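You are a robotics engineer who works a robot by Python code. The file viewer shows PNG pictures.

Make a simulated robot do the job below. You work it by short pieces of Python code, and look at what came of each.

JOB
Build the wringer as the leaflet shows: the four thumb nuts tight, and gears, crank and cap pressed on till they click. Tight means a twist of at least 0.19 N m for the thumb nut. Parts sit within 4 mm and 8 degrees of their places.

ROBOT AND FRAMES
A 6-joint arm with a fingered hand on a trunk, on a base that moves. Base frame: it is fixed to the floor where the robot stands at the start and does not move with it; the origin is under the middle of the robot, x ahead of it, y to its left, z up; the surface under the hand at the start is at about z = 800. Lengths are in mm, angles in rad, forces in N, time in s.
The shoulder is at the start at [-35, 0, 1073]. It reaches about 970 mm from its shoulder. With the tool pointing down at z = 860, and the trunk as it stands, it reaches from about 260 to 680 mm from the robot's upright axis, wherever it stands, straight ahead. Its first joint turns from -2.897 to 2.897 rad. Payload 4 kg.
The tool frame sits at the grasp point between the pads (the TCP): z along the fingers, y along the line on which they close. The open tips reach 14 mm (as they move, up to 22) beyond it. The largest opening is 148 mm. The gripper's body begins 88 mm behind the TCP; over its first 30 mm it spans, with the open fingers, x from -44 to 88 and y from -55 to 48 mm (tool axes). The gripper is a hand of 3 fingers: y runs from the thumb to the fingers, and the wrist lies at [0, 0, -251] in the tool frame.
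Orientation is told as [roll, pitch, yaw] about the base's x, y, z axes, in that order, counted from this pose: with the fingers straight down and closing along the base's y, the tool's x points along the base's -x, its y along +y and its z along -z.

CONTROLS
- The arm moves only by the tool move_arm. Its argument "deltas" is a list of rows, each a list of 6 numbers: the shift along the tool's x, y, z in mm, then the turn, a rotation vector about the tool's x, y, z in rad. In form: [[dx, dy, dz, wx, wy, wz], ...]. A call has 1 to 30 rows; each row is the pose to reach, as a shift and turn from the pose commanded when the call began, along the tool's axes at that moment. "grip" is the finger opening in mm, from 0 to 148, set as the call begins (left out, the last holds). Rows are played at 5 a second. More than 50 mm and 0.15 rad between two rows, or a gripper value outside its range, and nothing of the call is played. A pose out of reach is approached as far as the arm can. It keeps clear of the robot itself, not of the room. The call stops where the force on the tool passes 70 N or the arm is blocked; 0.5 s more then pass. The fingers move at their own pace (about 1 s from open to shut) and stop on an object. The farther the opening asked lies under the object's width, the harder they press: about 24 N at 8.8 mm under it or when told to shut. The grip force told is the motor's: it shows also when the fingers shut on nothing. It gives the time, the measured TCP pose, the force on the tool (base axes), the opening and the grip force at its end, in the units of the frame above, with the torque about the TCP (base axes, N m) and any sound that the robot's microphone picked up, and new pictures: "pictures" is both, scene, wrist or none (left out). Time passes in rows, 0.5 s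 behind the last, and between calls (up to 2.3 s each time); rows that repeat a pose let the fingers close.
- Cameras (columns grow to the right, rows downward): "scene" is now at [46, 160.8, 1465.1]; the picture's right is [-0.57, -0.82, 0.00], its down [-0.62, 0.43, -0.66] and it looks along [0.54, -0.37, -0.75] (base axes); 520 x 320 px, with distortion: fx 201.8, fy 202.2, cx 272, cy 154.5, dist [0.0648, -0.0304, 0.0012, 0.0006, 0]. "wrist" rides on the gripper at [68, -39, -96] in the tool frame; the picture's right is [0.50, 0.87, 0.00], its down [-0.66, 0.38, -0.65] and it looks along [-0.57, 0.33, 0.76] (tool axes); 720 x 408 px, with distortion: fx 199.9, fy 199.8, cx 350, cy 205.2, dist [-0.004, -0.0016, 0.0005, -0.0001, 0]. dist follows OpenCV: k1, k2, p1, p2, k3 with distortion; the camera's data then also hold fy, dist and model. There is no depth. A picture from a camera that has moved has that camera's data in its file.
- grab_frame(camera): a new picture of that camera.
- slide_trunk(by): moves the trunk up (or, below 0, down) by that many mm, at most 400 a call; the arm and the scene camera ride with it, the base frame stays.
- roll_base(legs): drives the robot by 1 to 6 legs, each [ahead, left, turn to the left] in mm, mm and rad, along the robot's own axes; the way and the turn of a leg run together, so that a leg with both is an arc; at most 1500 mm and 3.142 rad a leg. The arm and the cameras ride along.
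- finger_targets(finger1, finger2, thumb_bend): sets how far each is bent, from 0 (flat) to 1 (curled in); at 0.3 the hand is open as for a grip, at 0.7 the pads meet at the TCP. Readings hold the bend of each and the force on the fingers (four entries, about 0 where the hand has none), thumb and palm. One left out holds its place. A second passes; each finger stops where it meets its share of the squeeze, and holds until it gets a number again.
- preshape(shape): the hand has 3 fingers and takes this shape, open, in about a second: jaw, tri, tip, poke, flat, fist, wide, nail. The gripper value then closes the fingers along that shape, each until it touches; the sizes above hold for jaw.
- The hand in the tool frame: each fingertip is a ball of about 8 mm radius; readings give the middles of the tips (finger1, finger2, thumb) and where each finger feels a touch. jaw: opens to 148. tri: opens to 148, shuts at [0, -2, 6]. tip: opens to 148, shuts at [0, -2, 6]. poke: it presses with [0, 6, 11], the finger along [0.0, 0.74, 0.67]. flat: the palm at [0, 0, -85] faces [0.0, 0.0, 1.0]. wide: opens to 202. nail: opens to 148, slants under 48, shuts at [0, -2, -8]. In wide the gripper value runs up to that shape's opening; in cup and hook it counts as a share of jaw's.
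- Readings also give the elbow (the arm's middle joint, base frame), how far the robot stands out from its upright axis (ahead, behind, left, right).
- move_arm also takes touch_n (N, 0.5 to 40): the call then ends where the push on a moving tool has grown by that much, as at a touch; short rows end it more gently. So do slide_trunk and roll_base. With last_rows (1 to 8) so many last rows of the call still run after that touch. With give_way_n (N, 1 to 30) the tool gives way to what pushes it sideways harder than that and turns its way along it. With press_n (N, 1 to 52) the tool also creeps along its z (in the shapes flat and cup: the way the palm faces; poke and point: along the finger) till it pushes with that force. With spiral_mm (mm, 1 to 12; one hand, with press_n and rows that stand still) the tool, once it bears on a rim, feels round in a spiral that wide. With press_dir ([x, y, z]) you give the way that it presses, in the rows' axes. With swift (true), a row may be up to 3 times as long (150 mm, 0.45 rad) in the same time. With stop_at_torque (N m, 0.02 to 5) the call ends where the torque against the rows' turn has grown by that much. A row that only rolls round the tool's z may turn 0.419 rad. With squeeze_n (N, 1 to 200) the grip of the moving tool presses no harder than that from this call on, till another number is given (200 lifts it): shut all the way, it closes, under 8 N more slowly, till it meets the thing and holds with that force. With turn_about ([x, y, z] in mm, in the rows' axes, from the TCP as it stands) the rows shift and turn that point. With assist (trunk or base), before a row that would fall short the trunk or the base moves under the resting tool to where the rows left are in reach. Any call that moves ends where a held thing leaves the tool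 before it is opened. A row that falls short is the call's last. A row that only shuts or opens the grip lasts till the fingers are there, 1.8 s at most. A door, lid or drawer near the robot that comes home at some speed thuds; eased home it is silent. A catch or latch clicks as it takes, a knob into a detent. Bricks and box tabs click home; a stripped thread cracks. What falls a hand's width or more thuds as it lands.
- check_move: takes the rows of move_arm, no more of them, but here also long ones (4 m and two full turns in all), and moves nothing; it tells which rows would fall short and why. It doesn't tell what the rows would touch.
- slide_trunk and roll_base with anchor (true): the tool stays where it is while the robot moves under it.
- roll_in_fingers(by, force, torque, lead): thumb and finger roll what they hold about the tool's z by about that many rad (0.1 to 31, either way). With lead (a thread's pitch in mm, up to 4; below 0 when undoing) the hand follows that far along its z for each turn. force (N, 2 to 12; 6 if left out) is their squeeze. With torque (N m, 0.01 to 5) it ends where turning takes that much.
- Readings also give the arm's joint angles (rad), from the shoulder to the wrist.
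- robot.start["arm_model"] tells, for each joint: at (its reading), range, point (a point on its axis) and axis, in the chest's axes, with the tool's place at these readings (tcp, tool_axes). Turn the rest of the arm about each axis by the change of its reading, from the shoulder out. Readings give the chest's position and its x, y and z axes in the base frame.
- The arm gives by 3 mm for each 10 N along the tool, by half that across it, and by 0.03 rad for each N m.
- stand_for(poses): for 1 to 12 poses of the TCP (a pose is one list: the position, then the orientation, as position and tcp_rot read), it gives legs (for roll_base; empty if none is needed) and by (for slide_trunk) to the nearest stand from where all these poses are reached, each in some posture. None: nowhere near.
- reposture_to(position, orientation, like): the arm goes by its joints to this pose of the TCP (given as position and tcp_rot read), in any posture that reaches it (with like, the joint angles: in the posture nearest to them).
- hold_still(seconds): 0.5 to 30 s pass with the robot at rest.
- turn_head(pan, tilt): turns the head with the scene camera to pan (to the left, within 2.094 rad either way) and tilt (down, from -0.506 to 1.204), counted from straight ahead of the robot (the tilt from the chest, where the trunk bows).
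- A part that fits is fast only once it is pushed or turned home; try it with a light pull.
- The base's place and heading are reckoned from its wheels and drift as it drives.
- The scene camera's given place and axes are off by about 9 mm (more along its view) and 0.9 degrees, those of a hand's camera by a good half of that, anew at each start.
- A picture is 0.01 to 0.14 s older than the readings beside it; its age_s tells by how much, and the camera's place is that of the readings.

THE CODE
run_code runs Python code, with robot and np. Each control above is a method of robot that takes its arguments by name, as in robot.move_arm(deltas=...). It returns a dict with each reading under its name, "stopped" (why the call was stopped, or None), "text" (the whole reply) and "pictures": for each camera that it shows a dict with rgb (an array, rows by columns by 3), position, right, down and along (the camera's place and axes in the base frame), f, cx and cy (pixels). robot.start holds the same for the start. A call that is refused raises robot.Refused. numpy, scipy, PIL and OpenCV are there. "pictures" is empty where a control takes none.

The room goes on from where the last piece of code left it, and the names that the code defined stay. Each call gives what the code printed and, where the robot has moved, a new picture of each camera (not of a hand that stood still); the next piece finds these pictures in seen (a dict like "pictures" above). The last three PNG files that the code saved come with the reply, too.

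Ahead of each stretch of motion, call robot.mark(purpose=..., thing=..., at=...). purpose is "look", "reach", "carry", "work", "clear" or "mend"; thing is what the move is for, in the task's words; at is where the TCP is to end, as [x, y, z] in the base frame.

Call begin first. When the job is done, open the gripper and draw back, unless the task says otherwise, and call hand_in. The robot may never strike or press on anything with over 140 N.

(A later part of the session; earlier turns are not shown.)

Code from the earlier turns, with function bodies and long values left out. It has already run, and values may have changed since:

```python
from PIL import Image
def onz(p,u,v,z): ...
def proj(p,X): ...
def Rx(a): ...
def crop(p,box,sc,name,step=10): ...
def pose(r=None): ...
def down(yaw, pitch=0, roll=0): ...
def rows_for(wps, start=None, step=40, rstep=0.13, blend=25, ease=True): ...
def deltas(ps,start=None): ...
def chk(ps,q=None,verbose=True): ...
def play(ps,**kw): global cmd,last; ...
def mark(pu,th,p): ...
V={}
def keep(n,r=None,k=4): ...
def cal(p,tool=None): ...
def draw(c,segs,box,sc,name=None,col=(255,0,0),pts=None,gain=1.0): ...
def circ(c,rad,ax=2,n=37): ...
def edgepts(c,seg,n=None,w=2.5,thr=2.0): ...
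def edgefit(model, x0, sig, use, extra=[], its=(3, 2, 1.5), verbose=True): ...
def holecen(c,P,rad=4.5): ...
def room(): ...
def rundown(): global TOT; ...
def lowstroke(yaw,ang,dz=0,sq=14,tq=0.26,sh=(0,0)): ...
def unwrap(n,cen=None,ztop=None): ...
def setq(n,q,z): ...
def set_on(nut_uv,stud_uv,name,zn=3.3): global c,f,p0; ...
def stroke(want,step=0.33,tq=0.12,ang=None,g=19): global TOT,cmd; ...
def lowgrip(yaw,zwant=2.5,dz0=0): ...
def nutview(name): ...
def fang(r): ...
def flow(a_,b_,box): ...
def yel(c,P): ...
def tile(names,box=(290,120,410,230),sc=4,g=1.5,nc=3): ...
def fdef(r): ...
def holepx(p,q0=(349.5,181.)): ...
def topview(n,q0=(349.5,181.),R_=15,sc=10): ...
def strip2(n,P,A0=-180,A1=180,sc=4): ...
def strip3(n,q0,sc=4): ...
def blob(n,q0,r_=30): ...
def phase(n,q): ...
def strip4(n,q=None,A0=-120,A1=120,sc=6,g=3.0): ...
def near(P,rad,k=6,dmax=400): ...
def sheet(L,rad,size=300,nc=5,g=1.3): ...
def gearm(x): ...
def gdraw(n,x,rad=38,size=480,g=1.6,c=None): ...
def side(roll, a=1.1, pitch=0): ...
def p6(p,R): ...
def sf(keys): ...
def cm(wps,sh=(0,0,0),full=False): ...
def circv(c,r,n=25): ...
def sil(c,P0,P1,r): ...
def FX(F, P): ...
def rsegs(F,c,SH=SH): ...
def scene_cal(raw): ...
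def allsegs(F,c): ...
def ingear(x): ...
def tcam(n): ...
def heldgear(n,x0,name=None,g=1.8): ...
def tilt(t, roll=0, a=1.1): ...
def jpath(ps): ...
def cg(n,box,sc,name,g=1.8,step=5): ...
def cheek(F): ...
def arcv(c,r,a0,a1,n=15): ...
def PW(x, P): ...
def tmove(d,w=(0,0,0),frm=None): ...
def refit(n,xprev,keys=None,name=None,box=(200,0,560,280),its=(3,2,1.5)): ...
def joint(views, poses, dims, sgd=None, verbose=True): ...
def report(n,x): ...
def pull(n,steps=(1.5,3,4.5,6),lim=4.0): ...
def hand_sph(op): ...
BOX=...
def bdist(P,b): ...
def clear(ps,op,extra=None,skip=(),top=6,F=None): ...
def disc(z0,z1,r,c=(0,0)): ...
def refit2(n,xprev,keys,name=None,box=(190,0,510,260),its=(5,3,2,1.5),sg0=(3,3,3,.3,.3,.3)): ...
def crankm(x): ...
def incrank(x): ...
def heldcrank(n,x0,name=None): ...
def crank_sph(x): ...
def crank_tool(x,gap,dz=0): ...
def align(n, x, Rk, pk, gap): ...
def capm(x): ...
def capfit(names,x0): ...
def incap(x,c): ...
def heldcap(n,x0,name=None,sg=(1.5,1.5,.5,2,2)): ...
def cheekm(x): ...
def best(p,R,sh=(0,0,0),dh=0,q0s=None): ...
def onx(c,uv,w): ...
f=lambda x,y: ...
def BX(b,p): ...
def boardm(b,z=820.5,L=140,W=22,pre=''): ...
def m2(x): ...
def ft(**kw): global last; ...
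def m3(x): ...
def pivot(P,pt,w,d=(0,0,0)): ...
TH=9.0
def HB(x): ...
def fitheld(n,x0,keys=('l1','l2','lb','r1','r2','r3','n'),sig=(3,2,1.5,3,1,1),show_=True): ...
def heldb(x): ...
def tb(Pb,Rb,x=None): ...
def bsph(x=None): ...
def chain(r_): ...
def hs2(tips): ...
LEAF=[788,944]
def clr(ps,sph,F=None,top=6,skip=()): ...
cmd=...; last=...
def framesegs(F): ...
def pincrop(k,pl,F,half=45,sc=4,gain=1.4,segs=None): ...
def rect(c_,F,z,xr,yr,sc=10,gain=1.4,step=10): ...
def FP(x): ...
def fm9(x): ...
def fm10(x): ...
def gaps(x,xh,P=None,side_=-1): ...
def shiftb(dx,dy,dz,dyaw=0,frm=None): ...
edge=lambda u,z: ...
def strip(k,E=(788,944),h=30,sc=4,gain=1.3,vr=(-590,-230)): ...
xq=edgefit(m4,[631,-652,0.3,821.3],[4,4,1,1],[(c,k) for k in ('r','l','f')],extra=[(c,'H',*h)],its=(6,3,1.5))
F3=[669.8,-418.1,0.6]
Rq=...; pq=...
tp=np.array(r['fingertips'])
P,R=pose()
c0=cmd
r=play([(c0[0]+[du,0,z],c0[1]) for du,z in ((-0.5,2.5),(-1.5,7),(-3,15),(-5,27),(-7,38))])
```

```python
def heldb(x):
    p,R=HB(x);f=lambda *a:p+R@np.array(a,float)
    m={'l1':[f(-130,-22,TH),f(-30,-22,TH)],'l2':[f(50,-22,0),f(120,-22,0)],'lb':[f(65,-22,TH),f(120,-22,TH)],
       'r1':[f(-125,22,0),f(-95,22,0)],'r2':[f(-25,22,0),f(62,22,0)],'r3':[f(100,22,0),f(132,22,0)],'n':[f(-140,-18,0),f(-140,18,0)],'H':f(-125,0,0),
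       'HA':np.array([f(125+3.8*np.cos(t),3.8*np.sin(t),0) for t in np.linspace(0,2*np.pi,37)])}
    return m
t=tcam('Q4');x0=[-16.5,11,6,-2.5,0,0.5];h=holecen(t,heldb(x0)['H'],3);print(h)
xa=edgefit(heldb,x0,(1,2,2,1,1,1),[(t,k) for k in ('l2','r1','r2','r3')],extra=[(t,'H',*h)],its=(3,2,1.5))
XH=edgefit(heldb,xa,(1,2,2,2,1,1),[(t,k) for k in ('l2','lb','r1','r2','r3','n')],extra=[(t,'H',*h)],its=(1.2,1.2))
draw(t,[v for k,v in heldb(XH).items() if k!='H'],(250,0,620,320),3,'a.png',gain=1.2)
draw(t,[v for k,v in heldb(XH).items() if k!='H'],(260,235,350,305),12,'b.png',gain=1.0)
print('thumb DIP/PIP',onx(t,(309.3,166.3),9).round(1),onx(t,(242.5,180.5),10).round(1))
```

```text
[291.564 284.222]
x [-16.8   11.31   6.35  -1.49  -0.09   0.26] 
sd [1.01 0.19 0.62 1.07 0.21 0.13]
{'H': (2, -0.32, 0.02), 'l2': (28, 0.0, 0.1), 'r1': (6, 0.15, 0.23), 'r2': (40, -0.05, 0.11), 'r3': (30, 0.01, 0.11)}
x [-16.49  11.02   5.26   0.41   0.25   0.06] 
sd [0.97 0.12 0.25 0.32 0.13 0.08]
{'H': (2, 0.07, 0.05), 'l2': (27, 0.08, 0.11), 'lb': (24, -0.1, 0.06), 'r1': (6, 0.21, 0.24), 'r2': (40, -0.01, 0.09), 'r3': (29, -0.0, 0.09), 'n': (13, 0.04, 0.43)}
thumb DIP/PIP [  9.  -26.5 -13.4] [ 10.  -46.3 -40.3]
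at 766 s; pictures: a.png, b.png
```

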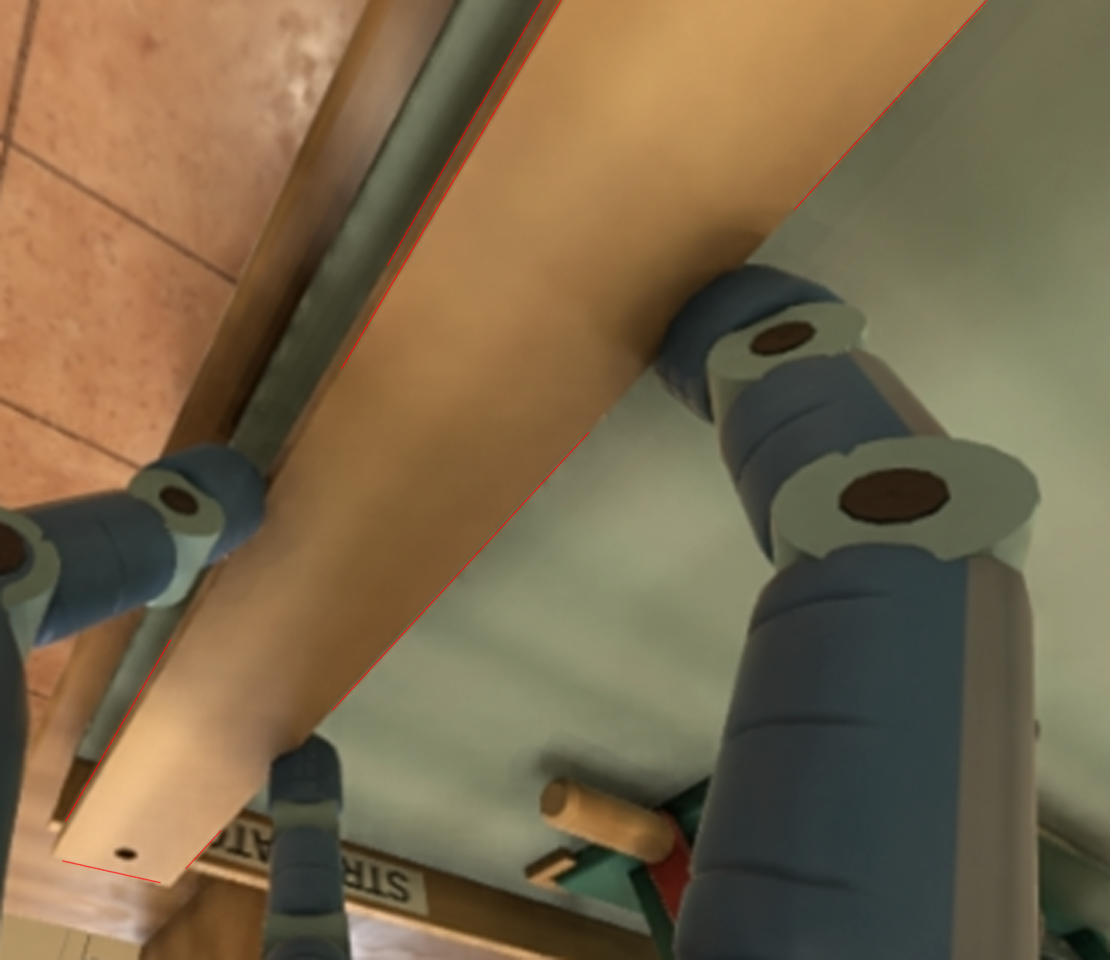

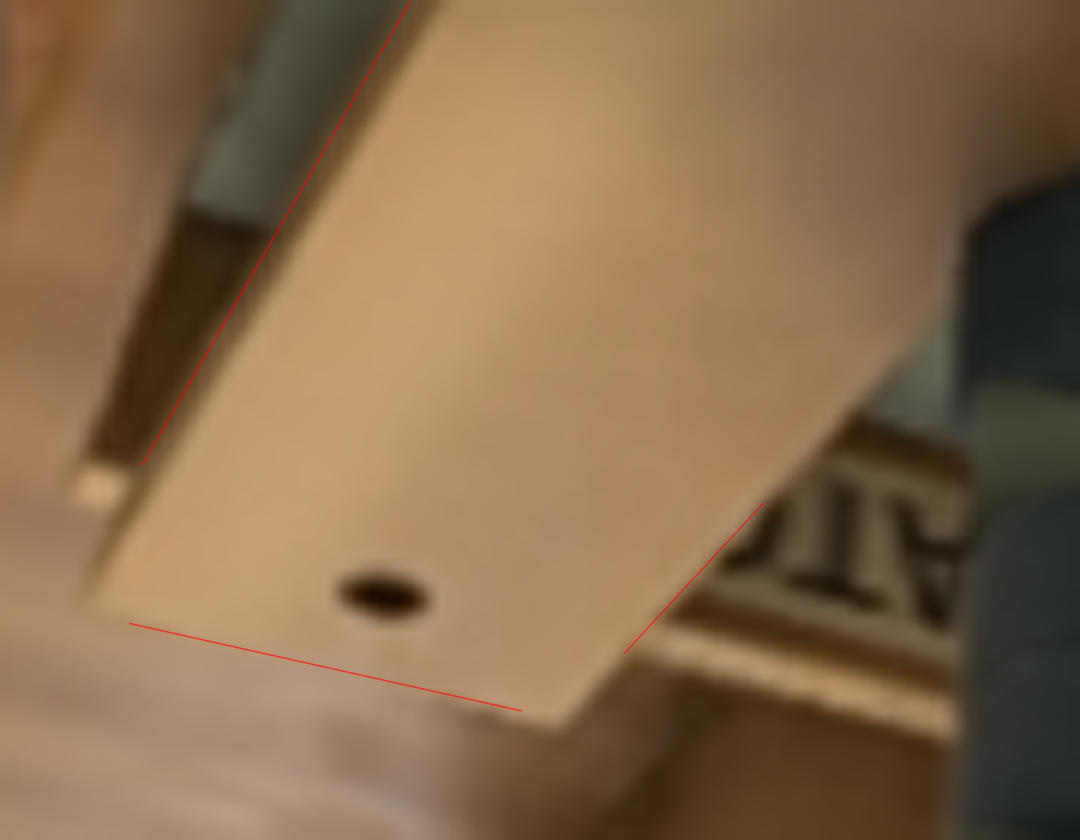

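```python
XH=np.array([-16.5,11.1,5.6,-0.4,0.12,0.12])
HS=hs2(last['fingertips']);LEAF[:]=[789.3,946]
BOX['bar']=(-15,15,0,250,1012,1030)
Rb=lambda lean,yaw=90.6:down(yaw)@Rx(np.radians(lean))
wps=[tb((615,-635,960),down(12)),tb((650,-560,1045),Rb(2,48)),tb((700,-420,1062),Rb(5,80)),tb(FX(F3,(56,125,1058)),Rb(5))]
ps=rows_for(wps,None,42,0.135,45)
chk(ps);jpath(ps);clr(ps,np.vstack([HS,bsph()]),F=F3,skip=('boards',))
w2=[tb(FX(F3,(76,125,1052)),Rb(6)),tb(FX(F3,(75,125,990)),Rb(4.5)),tb(FX(F3,(70,125,955)),Rb(4)),tb(FX(F3,(66.3,125,938)),Rb(4))]
ps2=rows_for(w2,ps[-1],15,0.1,8);e,q=chk(ps,verbose=False);chk(ps2,q);clr(ps2,np.vstack([HS,bsph()]),F=F3)
for ln in (2,4,5):
    for z in (924,921):
        print(ln,z,end=' ');clr([tb(FX(F3,(66,125,z)),Rb(ln))]*2,HS,F=F3,top=3)
print(cm([wps[0],wps[1],wps[2],wps[3]]+w2))
```

```text
rows 16 ik err 0.0 margins [2.48 1.35 0.68 2.8  0.55 0.05] qend [-0.22  0.71  0.    0.71 -0.05  1.46 -2.94]
max joint step [0.06 0.06 0.   0.11 0.01 0.08 0.1 ] min [-0.22  0.44  0.    0.71 -0.05  0.85 -2.95] max [ 0.38  0.71  0.    1.49  0.07  1.46 -1.98]
['nutsR 2.3 (row 7.5 [-137.   28.   10.])', 'nutsL 13.5 (row 15.0 [-152.   28.   10.])', 'plateR 14.4 (row 7.2 [-137.   28.   10.])', 'bar 14.8 (row 9.2 [-77.  29.  10.])', 'cheekR 15.8 (row 7.5 [-137.   28.   10.])', 'cheekL 26.5 (row 15.0 [-137.   28.   10.])']
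rows 11 ik err 0.0 margins [2.64 1.25 0.55 2.81 0.51 0.05] qend [-0.21  0.8   0.    0.88 -0.05  1.22 -2.94]
['cheekL 4.7 (row 10.0 [-137.   28.   10.])', 'cheekR 4.7 (row 10.0 [104.  29.  10.])', 'rollers 5.2 (row 10.0 [64. 38. -9.])', 'pinBR 6.1 (row 10.0 [104.  11.  10.])', 'pinBL 6.1 (row 10.0 [-137.   11.   10.])', 'bar 10.1 (row 10.0 [   0.   28. -103.])']
2 924 ['leaflet 3.2 (row 0.0 [  0. -49. -40.])', 'rollers 5.4 (row 0.0 [ 63.  37. -17.])', 'bar 9.7 (row 0.0 [   0.   28. -103.])']
2 921 ['leaflet 1.4 (row 0.0 [  0. -49. -40.])', 'rollers 5.5 (row 0.0 [ 62.  37. -22.])', 'bar 9.6 (row 0.0 [   0.   28. -103.])']
4 924 ['rollers 4.6 (row 0.0 [ 62.  37. -22.])', 'leaflet 5.7 (row 0.0 [  0. -49. -40.])', 'bar 5.9 (row 0.0 [   0.   28. -103.])']
4 921 ['leaflet 3.9 (row 0.0 [  0. -49. -40.])', 'rollers 4.6 (row 0.0 [ 62.  37. -22.])', 'bar 5.9 (row 0.0 [   0.   28. -103.])']
5 924 ['bar 4.0 (row 0.0 [   0.   28. -103.])', 'rollers 4.1 (row 0.0 [ 62.  37. -22.])', 'leaflet 6.8 (row 0.0 [  1. -34. -23.])']
5 921 ['bar 4.0 (row 0.0 [   0.   28. -103.])', 'rollers 4.2 (row 0.0 [ 61.  36. -28.])', 'leaflet 5.0 (row 0.0 [  1. -38. -27.])']
every row is in reach; fingertips at the last pose, as now bent (base frame): [[786.0, -153.0, 932.0], [747.0, -28.0, 933.0], [818.0, -74.0, 935.0]]
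at 766 s; pictures: scene, wrist
```

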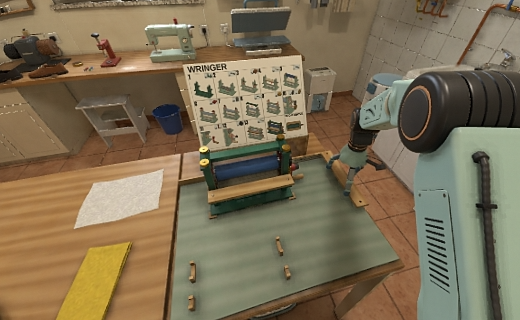

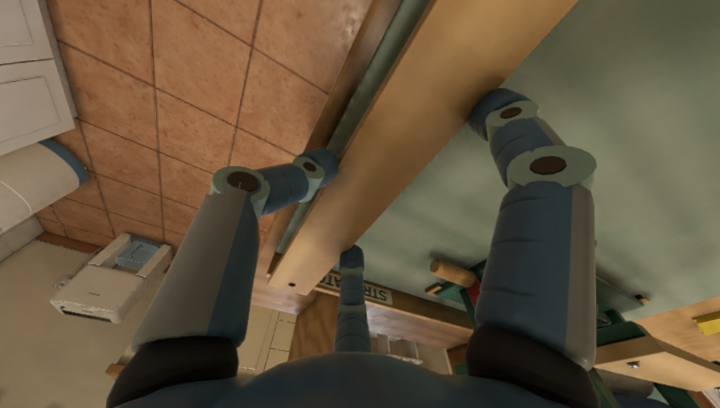

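```python
wps=[tb((612,-640,985),down(12)),tb((645,-570,1072),Rb(2,46)),tb((700,-420,1072),Rb(5,80)),tb(FX(F3,(56,125,1060)),Rb(5))]
ps=rows_for(wps,None,42,0.135,45)
e,q=chk(ps);clr(ps,np.vstack([HS,bsph()]),F=F3,skip=('boards',),top=3)
print(robot.check_move(deltas=deltas(ps))['text'][:80])
r=play(ps)
print(r['fingertips'],r['finger forces'])
keep('Q5',k=8);c=cal(V['Q5'])
draw(c,framesegs(F3)+[edge(789.3,946)],(200,0,720,408),3,'a.png',gain=1.3);
```

```text
rows 16 ik err 0.0 margins [2.47 1.35 0.67 2.8  0.54 0.05] qend [-0.22  0.71  0.    0.7  -0.05  1.47 -2.94]
['nutsR 15.5 (row 15.0 [104.  29.  10.])', 'nutsL 15.5 (row 15.0 [-152.   28.   10.])', 'bar 20.6 (row 14.0 [65. 38.  7.])']
every row is in reach
fingertips at the last pose, as now bent (base frame): [[7
t=769.7 p [ 735.7 -308.2 1064.5] rpy [-5.4  0.1 90.7] F [ 1.   0.9 -0.8] M [-0.03  0.01  0.01] open 70.7 gf 12.8 stop: None
    touch: [[66.3, 32.8, 5.9], [-65.1, 32.9, 4.8], [0.8, -11.9, 7.5]]
    joints allow a turn about the tool's z of: [5.934, 0.0]
    stops so far: 1
[[65.3, 38.5, 6.9], [-64.2, 37.6, 5.5], [0.9, -15.1, 7.4]] [6.2, 6.9, 0.1, 0.0, 12.9, 0.0]
Q5 cam in tool [ 70.5 -38.8 -95.4] tips [[65.3, 38.5, 6.9], [-64.2, 37.6, 5.5], [0.9, -15.1, 7.4]] [0.33, 0.34, 0.67]
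at 770 s; pictures: scene, wrist, a.png
```

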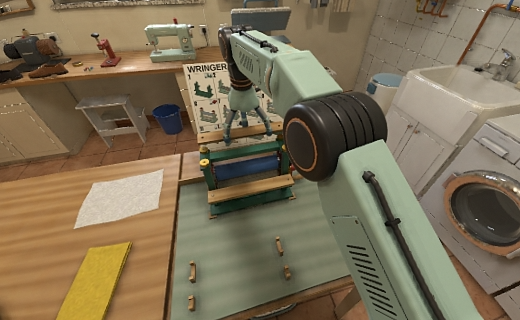

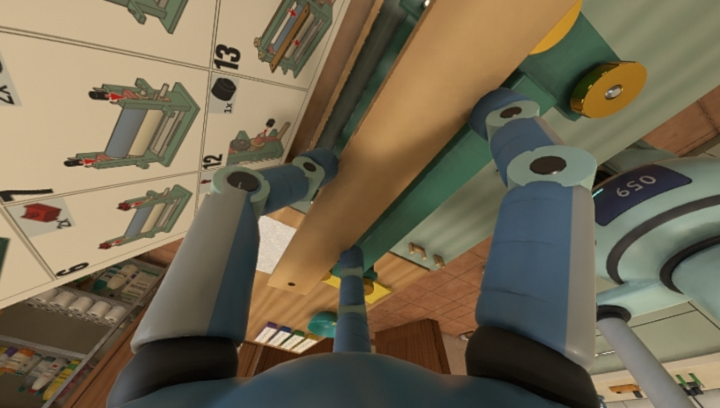

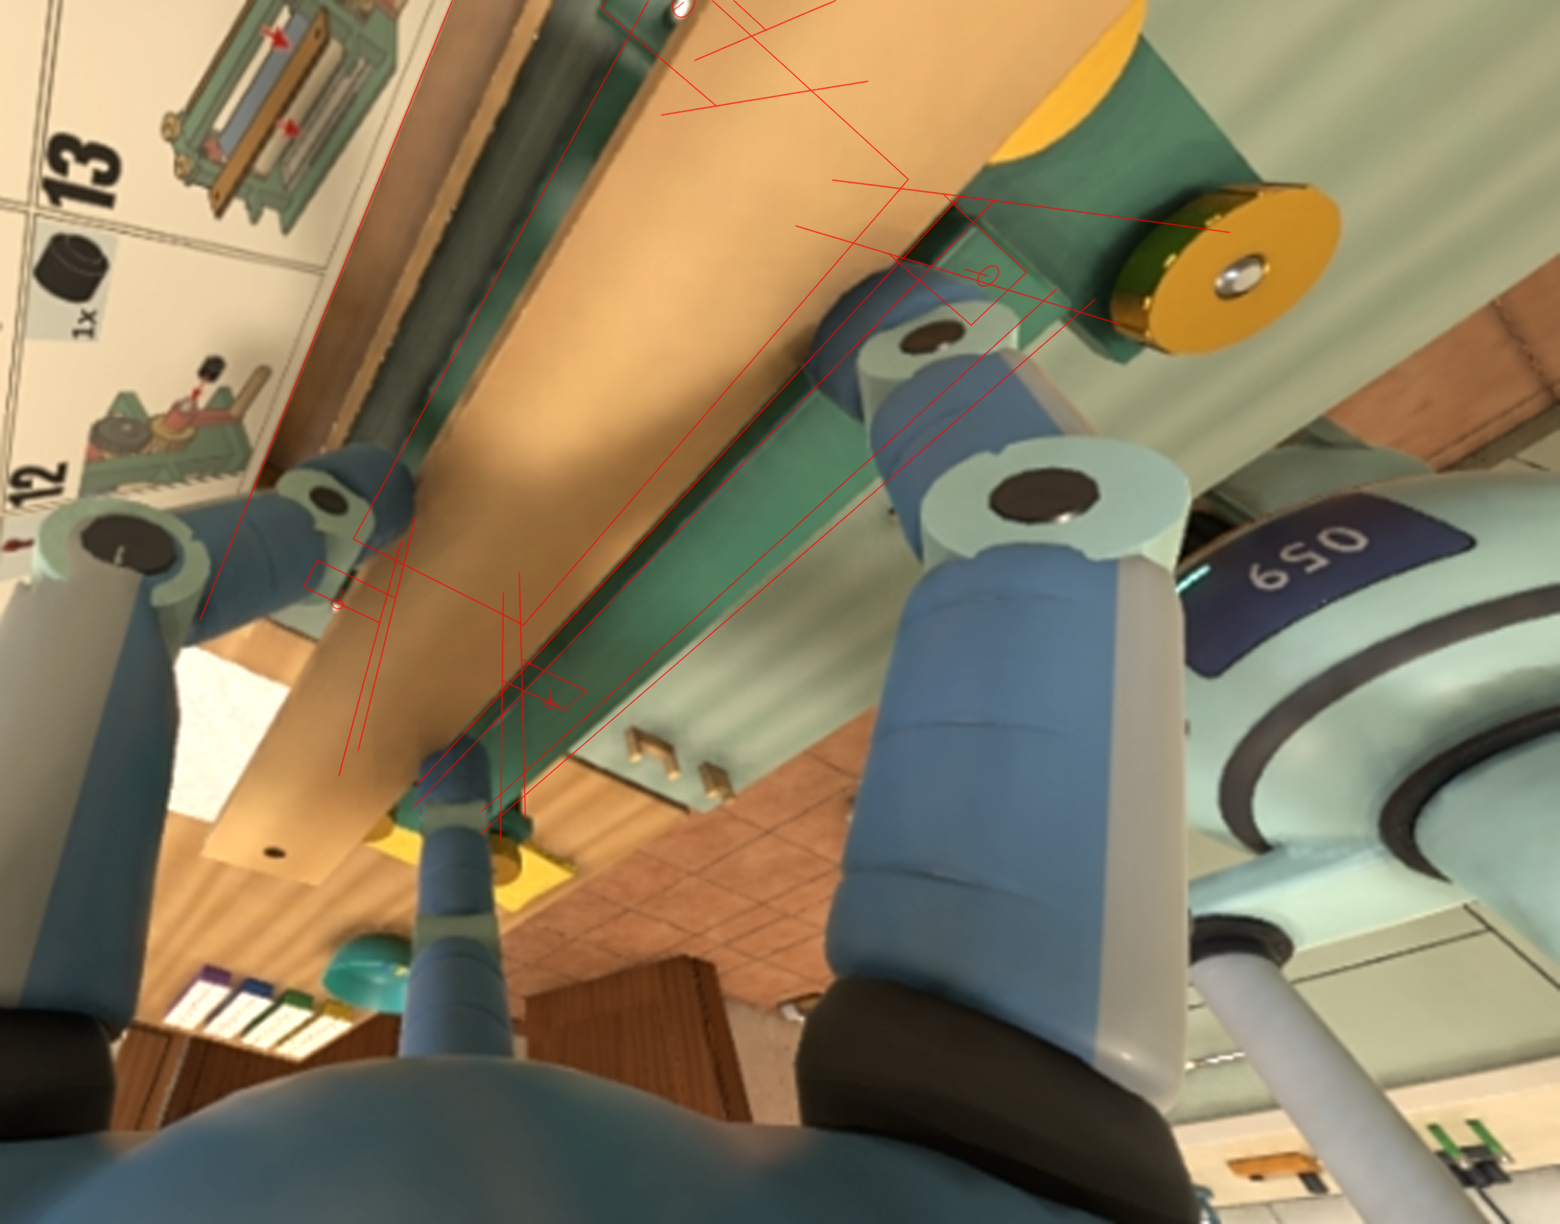

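```python
w2=[tb(FX(F3,(77,125,1050)),Rb(6)),tb(FX(F3,(76,125,990)),Rb(4.5)),tb(FX(F3,(72,125,958)),Rb(3.5))]
ps2=rows_for(w2,None,22,0.1,10);chk(ps2);clr(ps2,np.vstack([HS,bsph()]),F=F3,top=4)
r=play(ps2)
if not r['stopped'] and np.linalg.norm(r['contact_force'])<3:
    ps3=rows_for([tb(FX(F3,(66.6,125,939)),Rb(3.5))],None,5,0.1,8,ease=False)
    r=play(ps3,touch_n=5)
print(r['fingertips'],r['finger forces'])
keep('Q6',k=8);c=cal(V['Q6'])
draw(c,framesegs(F3)+[edge(789.3,946)],(200,0,720,408),3,'a.png',gain=1.4);
```

```text
rows 7 ik err 0.0 margins [2.64 1.23 0.54 2.81 0.52 0.05] qend [-0.21  0.83  0.    0.78 -0.05  1.31 -2.95]
['nutsR 9.9 (row 0.5 [104.  29.  10.])', 'nutsL 9.9 (row 0.5 [-152.   28.   10.])', 'cheekR 10.3 (row 6.0 [104.  29.  10.])', 'cheekL 10.3 (row 6.0 [-137.   28.   10.])']
t=771.5 p [ 751.4 -309.3  961.2] rpy [-4.2 -0.2 90.5] F [ 0.4 -0.3 -1.1] M [-0.02  0.01 -0.02] open 70.7 gf 12.3 stop: None
    touch: [[66.5, 32.7, 5.5], [-64.2, 32.4, 5.3], [0.1, -10.8, 6.7]]
    joints allow a turn about the tool's z of: [5.934, 0.0]
    stops so far: 1
t=772.7 p [ 745.3 -309.8  942.7] rpy [-4.1 -0.1 90.6] F [ 0.5  0.8 -1.6] M [-0.03 -0.    0.  ] open 70.7 gf 13.1 stop: None
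    touch: [[65.7, 33.1, 6.5], [-65.0, 32.1, 4.5], [-0.7, -11.4, 6.8]]
    joints allow a turn about the tool's z of: [5.934, 0.0]
    stops so far: 1
[[65.3, 38.5, 6.9], [-64.1, 38.3, 6.2], [0.9, -15.1, 7.4]] [6.1, 6.8, 0.1, 0.0, 12.9, 0.0]
Q6 cam in tool [ 70.2 -38.1 -95.2] tips [[65.3, 38.5, 6.9], [-64.1, 38.3, 6.2], [0.9, -15.1, 7.4]] [0.33, 0.34, 0.67]
at 773 s; pictures: scene, wrist, a.png
```

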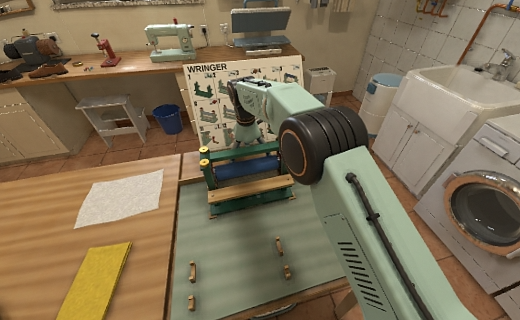

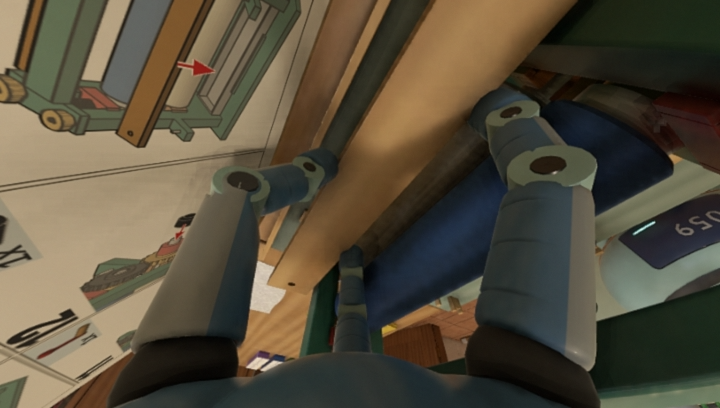

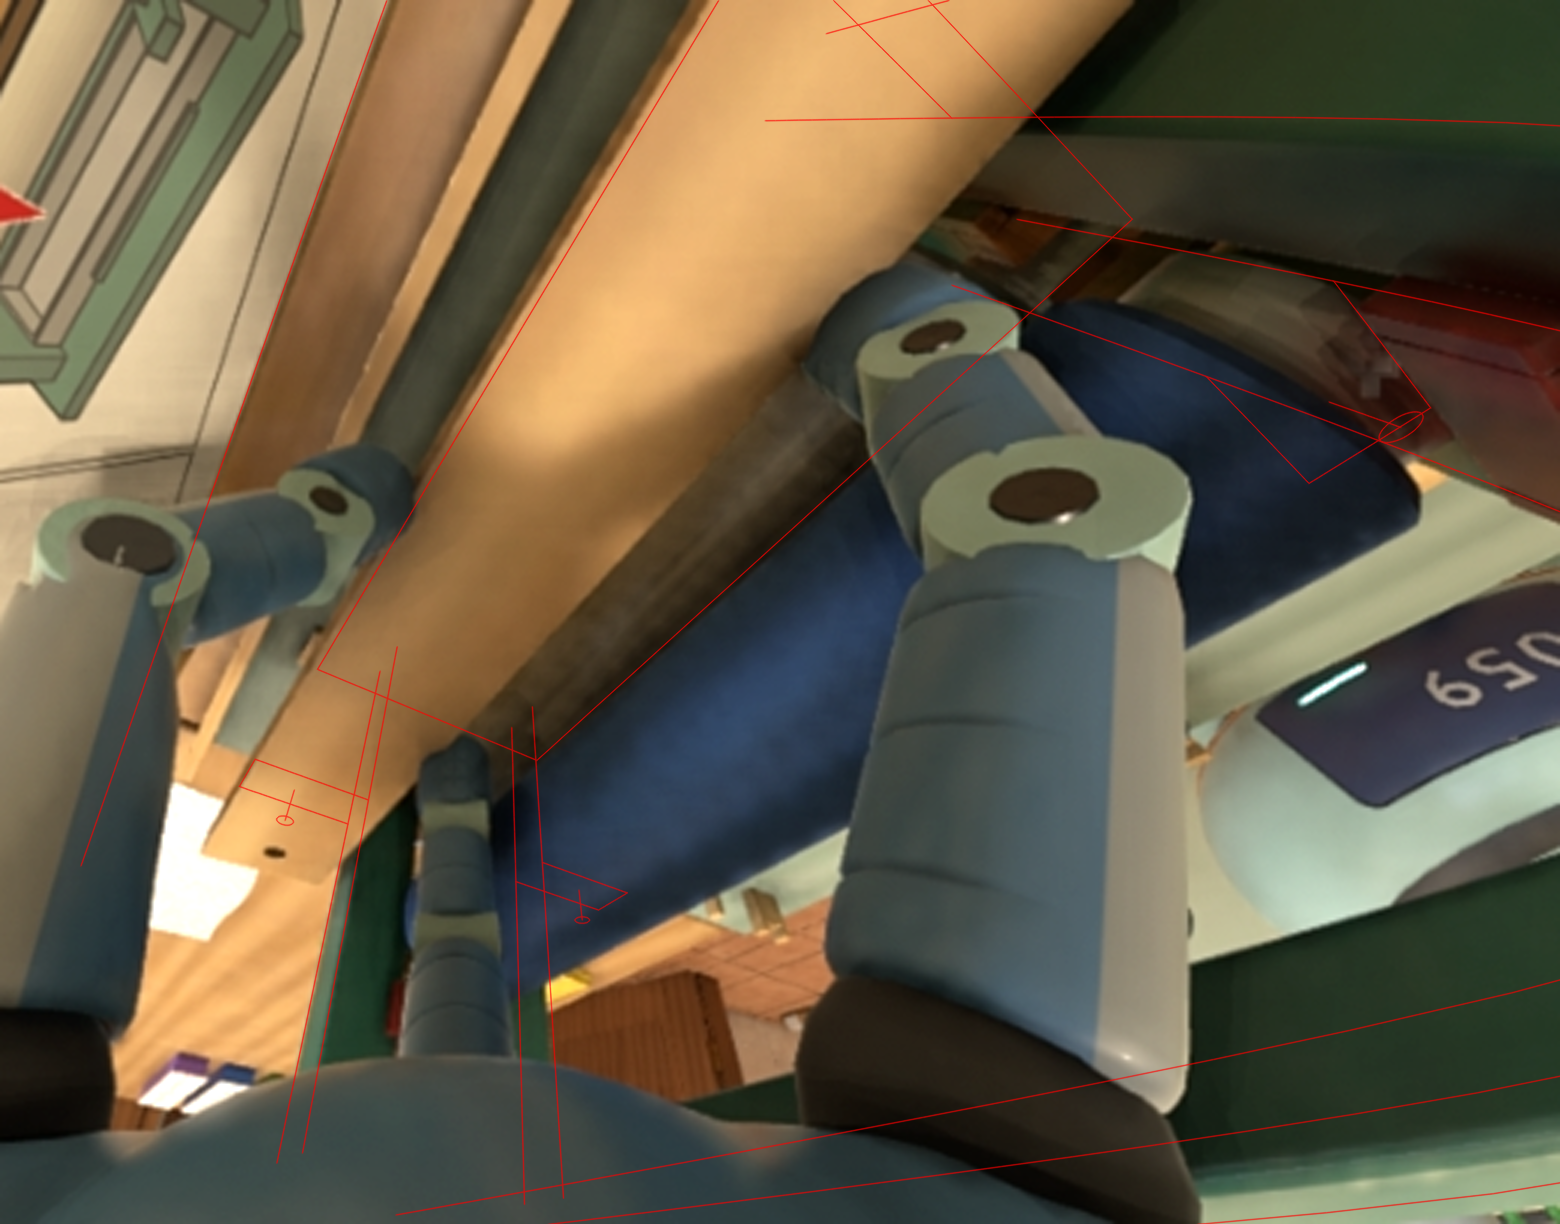

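```python
def fm6(x):
    g=FP(x);f=lambda a,b,z:g(-a,250-b,z);m={}
    m['pLi']=[f(-40,240,942),f(-40,240,985)]
    m['pRo']=[f(-40,-10,942),f(-40,-10,985)];m['pRi']=[f(-40,10,942),f(-40,10,982)]
    m['pRB']=[f(40,10,955),f(40,10,988)]
    a=sil(c,f(0,55,949),f(0,165,949),x[6]);m['ro1']=a[0]
    a=sil(c,f(0,35,949),f(0,130,949),x[6]);m['ro2']=a[1]
    a=sil(c,f(0,205,949),f(0,228,949),x[6]);m['ro3']=a[1]
    return m
x0=[669.8,-415.8,0.6,0,0,0,25.1]
draw(c,list(fm6(x0).values()),(280,0,720,408),3,'b.png',gain=2.2)
x6=edgefit(fm6,x0,[3,3,.6,1.2,.25,.25,.1],[(c,k) for k in fm6(x0)],its=(3,2,1.5))
draw(c,list(fm6(x6).values()),(280,0,720,408),3,'a.png',gain=2.2)
t=tcam('Q6');h=holecen(t,heldb(XH)['H'],3);print(h)
XH2=edgefit(heldb,XH,(.7,1,1,1,.3,.5),[(t,k) for k in ('l2','r1','r2','r3','n')],extra=[(t,'H',*h)],its=(1.5,1.5))
gaps(x6,XH,side_=1);gaps(x6,XH2,side_=1);print(cmd[0]-pose()[0])
```

```text
x [ 669.94 -416.15    0.76    1.25   -0.26   -0.1    24.72] 
sd [0.58 0.15 0.17 0.23 0.1  0.19 0.07]
{'pLi': (35, -0.01, 0.25), 'pRo': (19, -0.25, 0.09), 'pRi': (18, 0.02, 0.08), 'pRB': (11, 0.75, 0.14), 'ro1': (38, 0.04, 0.31), 'ro2': (36, -0.01, 0.16), 'ro3': (33, 0.0, 0.06)}
[291.324 283.88 ]
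x [-16.27  10.84   5.75  -0.95   0.15   0.17] 
sd [0.69 0.12 0.31 0.52 0.13 0.08]
{'H': (2, -0.05, 0.01), 'l2': (27, -0.02, 0.18), 'r1': (5, 0.22, 0.08), 'r2': (40, -0.04, 0.18), 'r3': (29, 0.02, 0.12), 'n': (13, -0.03, 0.36)}
hole bottoms - pin tops (frame axes): [array([ 1.36, -3.19,  3.55]), array([ 0.09, -3.18,  2.43])] board tilt 3.6
hole bottoms - pin tops (frame axes): [array([ 1.66, -3.42,  3.35]), array([ 0.16, -3.41,  2.36])] board tilt 3.1
[0.712 1.052 2.61 ]
at 773 s; pictures: b.png, a.png
```

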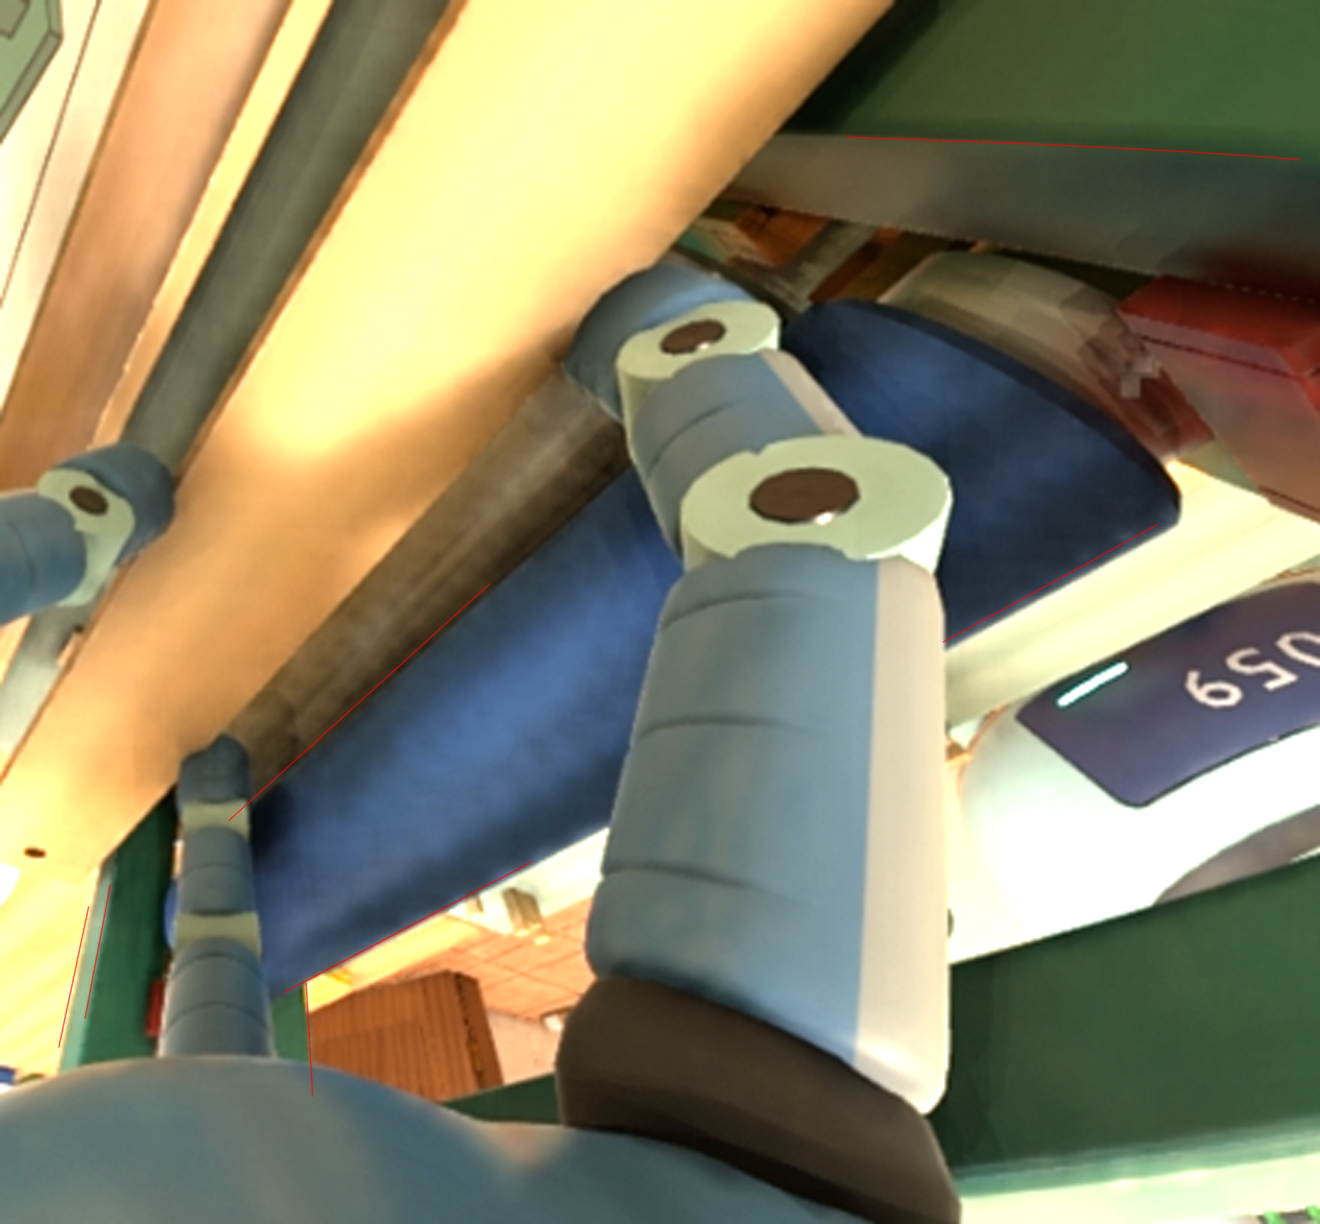

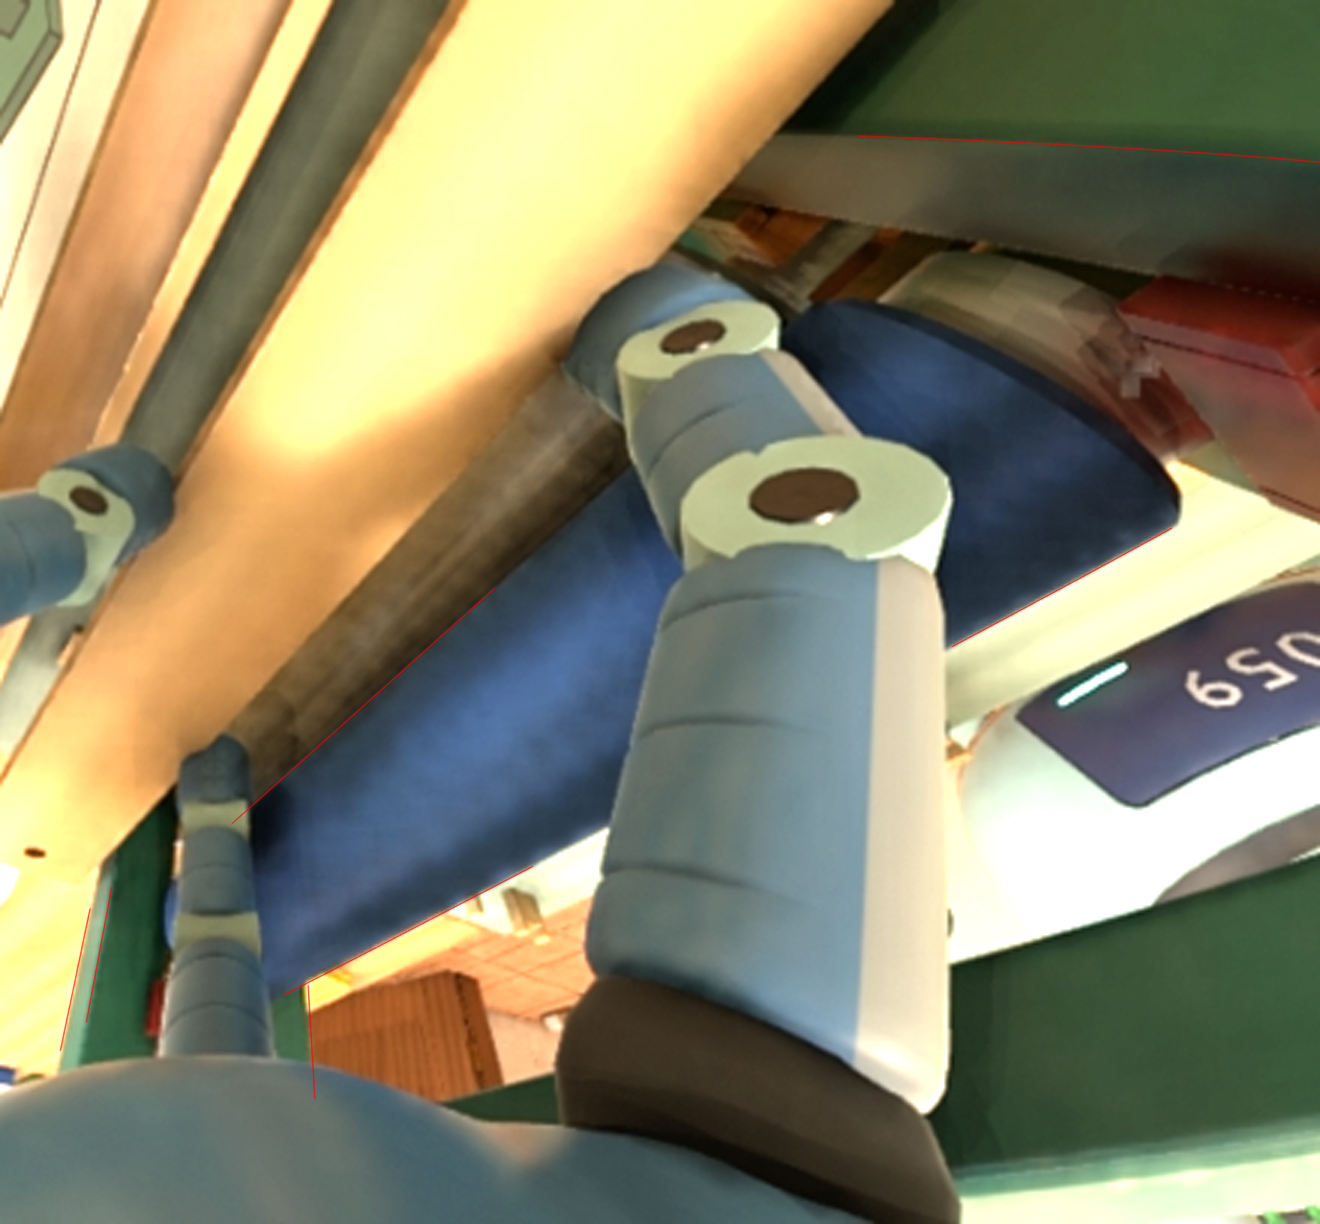

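```python
c5=cal(V['Q5']);c6=cal(V['Q6'])
draw(c5,[circ(FX(F3,(66,0,923)),3)]+[[FX(F3,(86,-10,910)),FX(F3,(86,10,910)),FX(F3,(50,10,910))]],(385,0,445,40),14,'a.png',gain=1.3)
draw(c5,[circ(FX(F3,(66,250,923)),3)],(290,180,330,220),14,'b.png',gain=1.2)
def bright(c_,q,rad):
    im=c_['rgb'].astype(float).min(2);q=np.array(q,float)
    for it in range(3):
        yy,xx=np.mgrid[max(0,int(q[1])-8):int(q[1])+9,int(q[0])-8:int(q[0])+9];a_=im[yy,xx];m_=np.hypot(xx-q[0],yy-q[1])<rad
        w=np.clip(a_-0.55*a_[m_].max(),0,None)*m_;q=np.array([(w*xx).sum(),(w*yy).sum()])/w.sum()
    return q
pR=bright(c5,proj(c5,FX(F3,(66,0,923)))[0],5);pL=bright(c5,proj(c5,FX(F3,(66,250,923)))[0],3)
print(pR,onz(c5,*pR,923),pL,onz(c5,*pL,923),FX(F3,(66,0,923)),FX(F3,(66,250,923)))
Image.fromarray(np.vstack([strip(k,E=(789.3,946),h=40,vr=(-450,-150)) for k in ('Q5','Q6')])).save('c.png')
```

```text
[426.665   2.171] [ 735.918 -416.24   923.   ] [311.17  202.134] [ 733.694 -164.418  923.   ] [ 735.796 -417.409  923.   ] [ 733.178 -167.423  923.   ]
at 773 s; pictures: a.png, b.png, c.png
```

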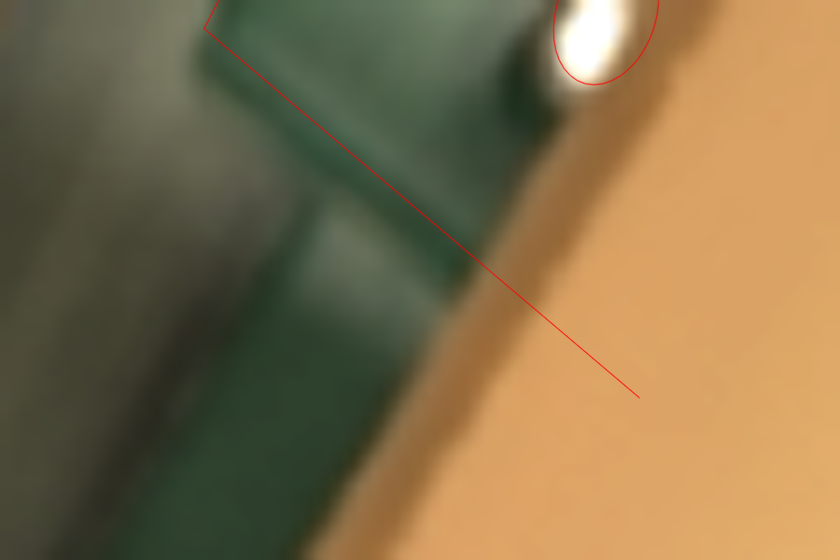

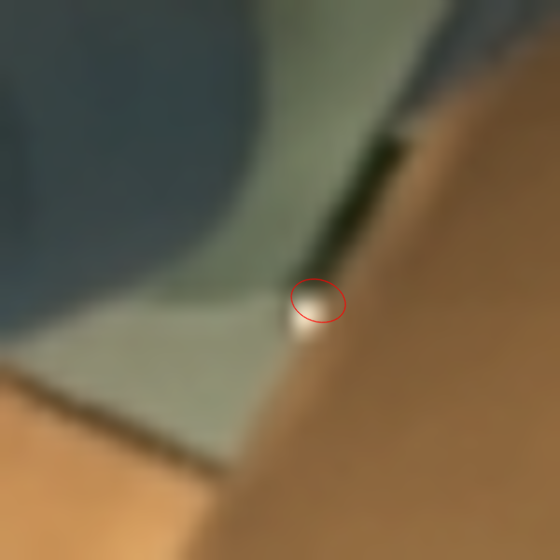

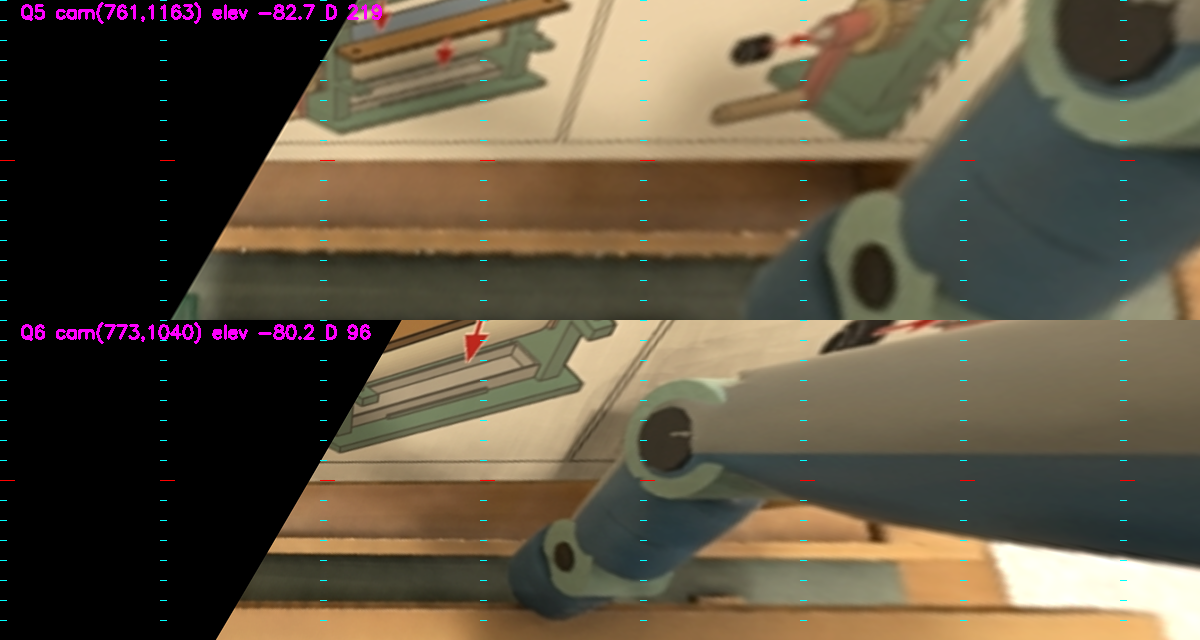

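```python
def line(c_,u0,z,vr,slope=0):
    pts=[]
    for a,b in vr:
        for w in (2.5,):
            sg=[np.array([u0+slope*(v+300),v,z]) for v in (a,b)]
            pts+=[onz(c_,*q,z) for q in edgepts(c_,sg,w=w)]
    P=np.array(pts);k=np.polyfit(P[:,1]+300,P[:,0],1);e=P[:,0]-np.polyval(k,P[:,1]+300);m_=abs(e)<max(2*e.std(),.1);k=np.polyfit(P[m_,1]+300,P[m_,0],1)
    return k,len(P),e[m_].std()
for nm,c_,vr,vl in (('Q5',c5,[(-378,-225)],[(-415,-200)]),('Q6',c6,[(-368,-322)],[(-400,-310),(-175,-95)])):
    k,n_,sd=line(c_,789.3,946,vr);print(nm,'leaflet u(-345)=%.2f slope %.2f deg'%(np.polyval(k,-45),np.degrees(k[0])),n_,round(sd,2))
    for u0 in (768.5,776):
        k,n_,sd=line(c_,u0,835,vl,slope=-0.01);print(nm,'lip u(-400)=%.2f u(-170)=%.2f slope %.2f'%(np.polyval(k,-100),np.polyval(k,130),np.degrees(k[0])),n_,round(sd,2))
p,R=pose();pb,Rh=HB(XH2)
for s_ in (125,-125): print((p+R@(pb+Rh@[s_,0,TH])).round(2))
print(FP(x6)(66,0,923),FP(x6)(66,250,923))
```

```text
Q5 leaflet u(-345)=789.41 slope 0.09 deg 40 0.05
Q5 lip u(-400)=770.07 u(-170)=767.39 slope -0.67 38 0.26
Q5 lip u(-400)=778.31 u(-170)=776.23 slope -0.52 38 0.16
Q6 leaflet u(-345)=789.23 slope 0.32 deg 40 0.02
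Q6 lip u(-400)=769.70 u(-170)=767.55 slope -0.54 51 0.06
Q6 lip u(-400)=777.78 u(-170)=775.57 slope -0.55 49 0.14
[ 736.13 -418.66  927.3 ]
[ 734.29 -168.66  927.17]
[ 735.928 -415.256  924.921] [ 732.595 -165.281  923.804]
at 773 s; pictures: none, as the robot has not moved
```

```python
XH=(XH+XH2)/2
c1=shiftb(-0.75,3.2,0,0.18)
print(robot.check_move(deltas=deltas([c1,(c1[0]-[0,0,13],c1[1])]))['text'][:60])
mark('carry','board',c1[0]-[0,0,12.5])
rows=[c1,c1]+[(c1[0]-[0,0,z],c1[1]) for z in (1.5,3,4.5,6,8,10.5,12.5)]
r=play(rows,touch_n=3)
print(r['fingertips'],r['finger forces'])
keep('Q7',k=6)
gaps(x6,XH,side_=1)
crop(V['Q7'],(200,150,400,330),6,'a.png');
```

```text
every row is in reach
fingertips at the last pose, as now be
t=774.8 p [ 744.  -307.2  930.2] rpy [-3.9 -0.2 90.9] F [ 0.2  0.9 -0.5] M [-0.02  0.02  0.03] open 70.7 gf 12.0 stop: None
    touch: [[65.5, 32.4, 5.9], [-65.5, 32.2, 4.8], [0.2, -11.6, 6.3]]
    joints allow a turn about the tool's z of: [5.934, 0.0]
    stops so far: 1
[[65.3, 38.5, 6.9], [-65.1, 38.1, 5.4], [0.9, -15.1, 7.4]] [6.1, 6.9, 0.0, 0.0, 12.9, 0.0]
Q7 cam in tool [ 69.1 -38.6 -95.9] tips [[65.3, 38.5, 6.9], [-65.1, 38.1, 5.4], [0.9, -15.1, 7.4]] [0.33, 0.34, 0.67]
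hole bottoms - pin tops (frame axes): [array([-0.55, -0.66, -8.71]), array([ -0.68,  -0.65, -10.27])] board tilt 3.1
at 775 s; pictures: scene, wrist, a.png
```

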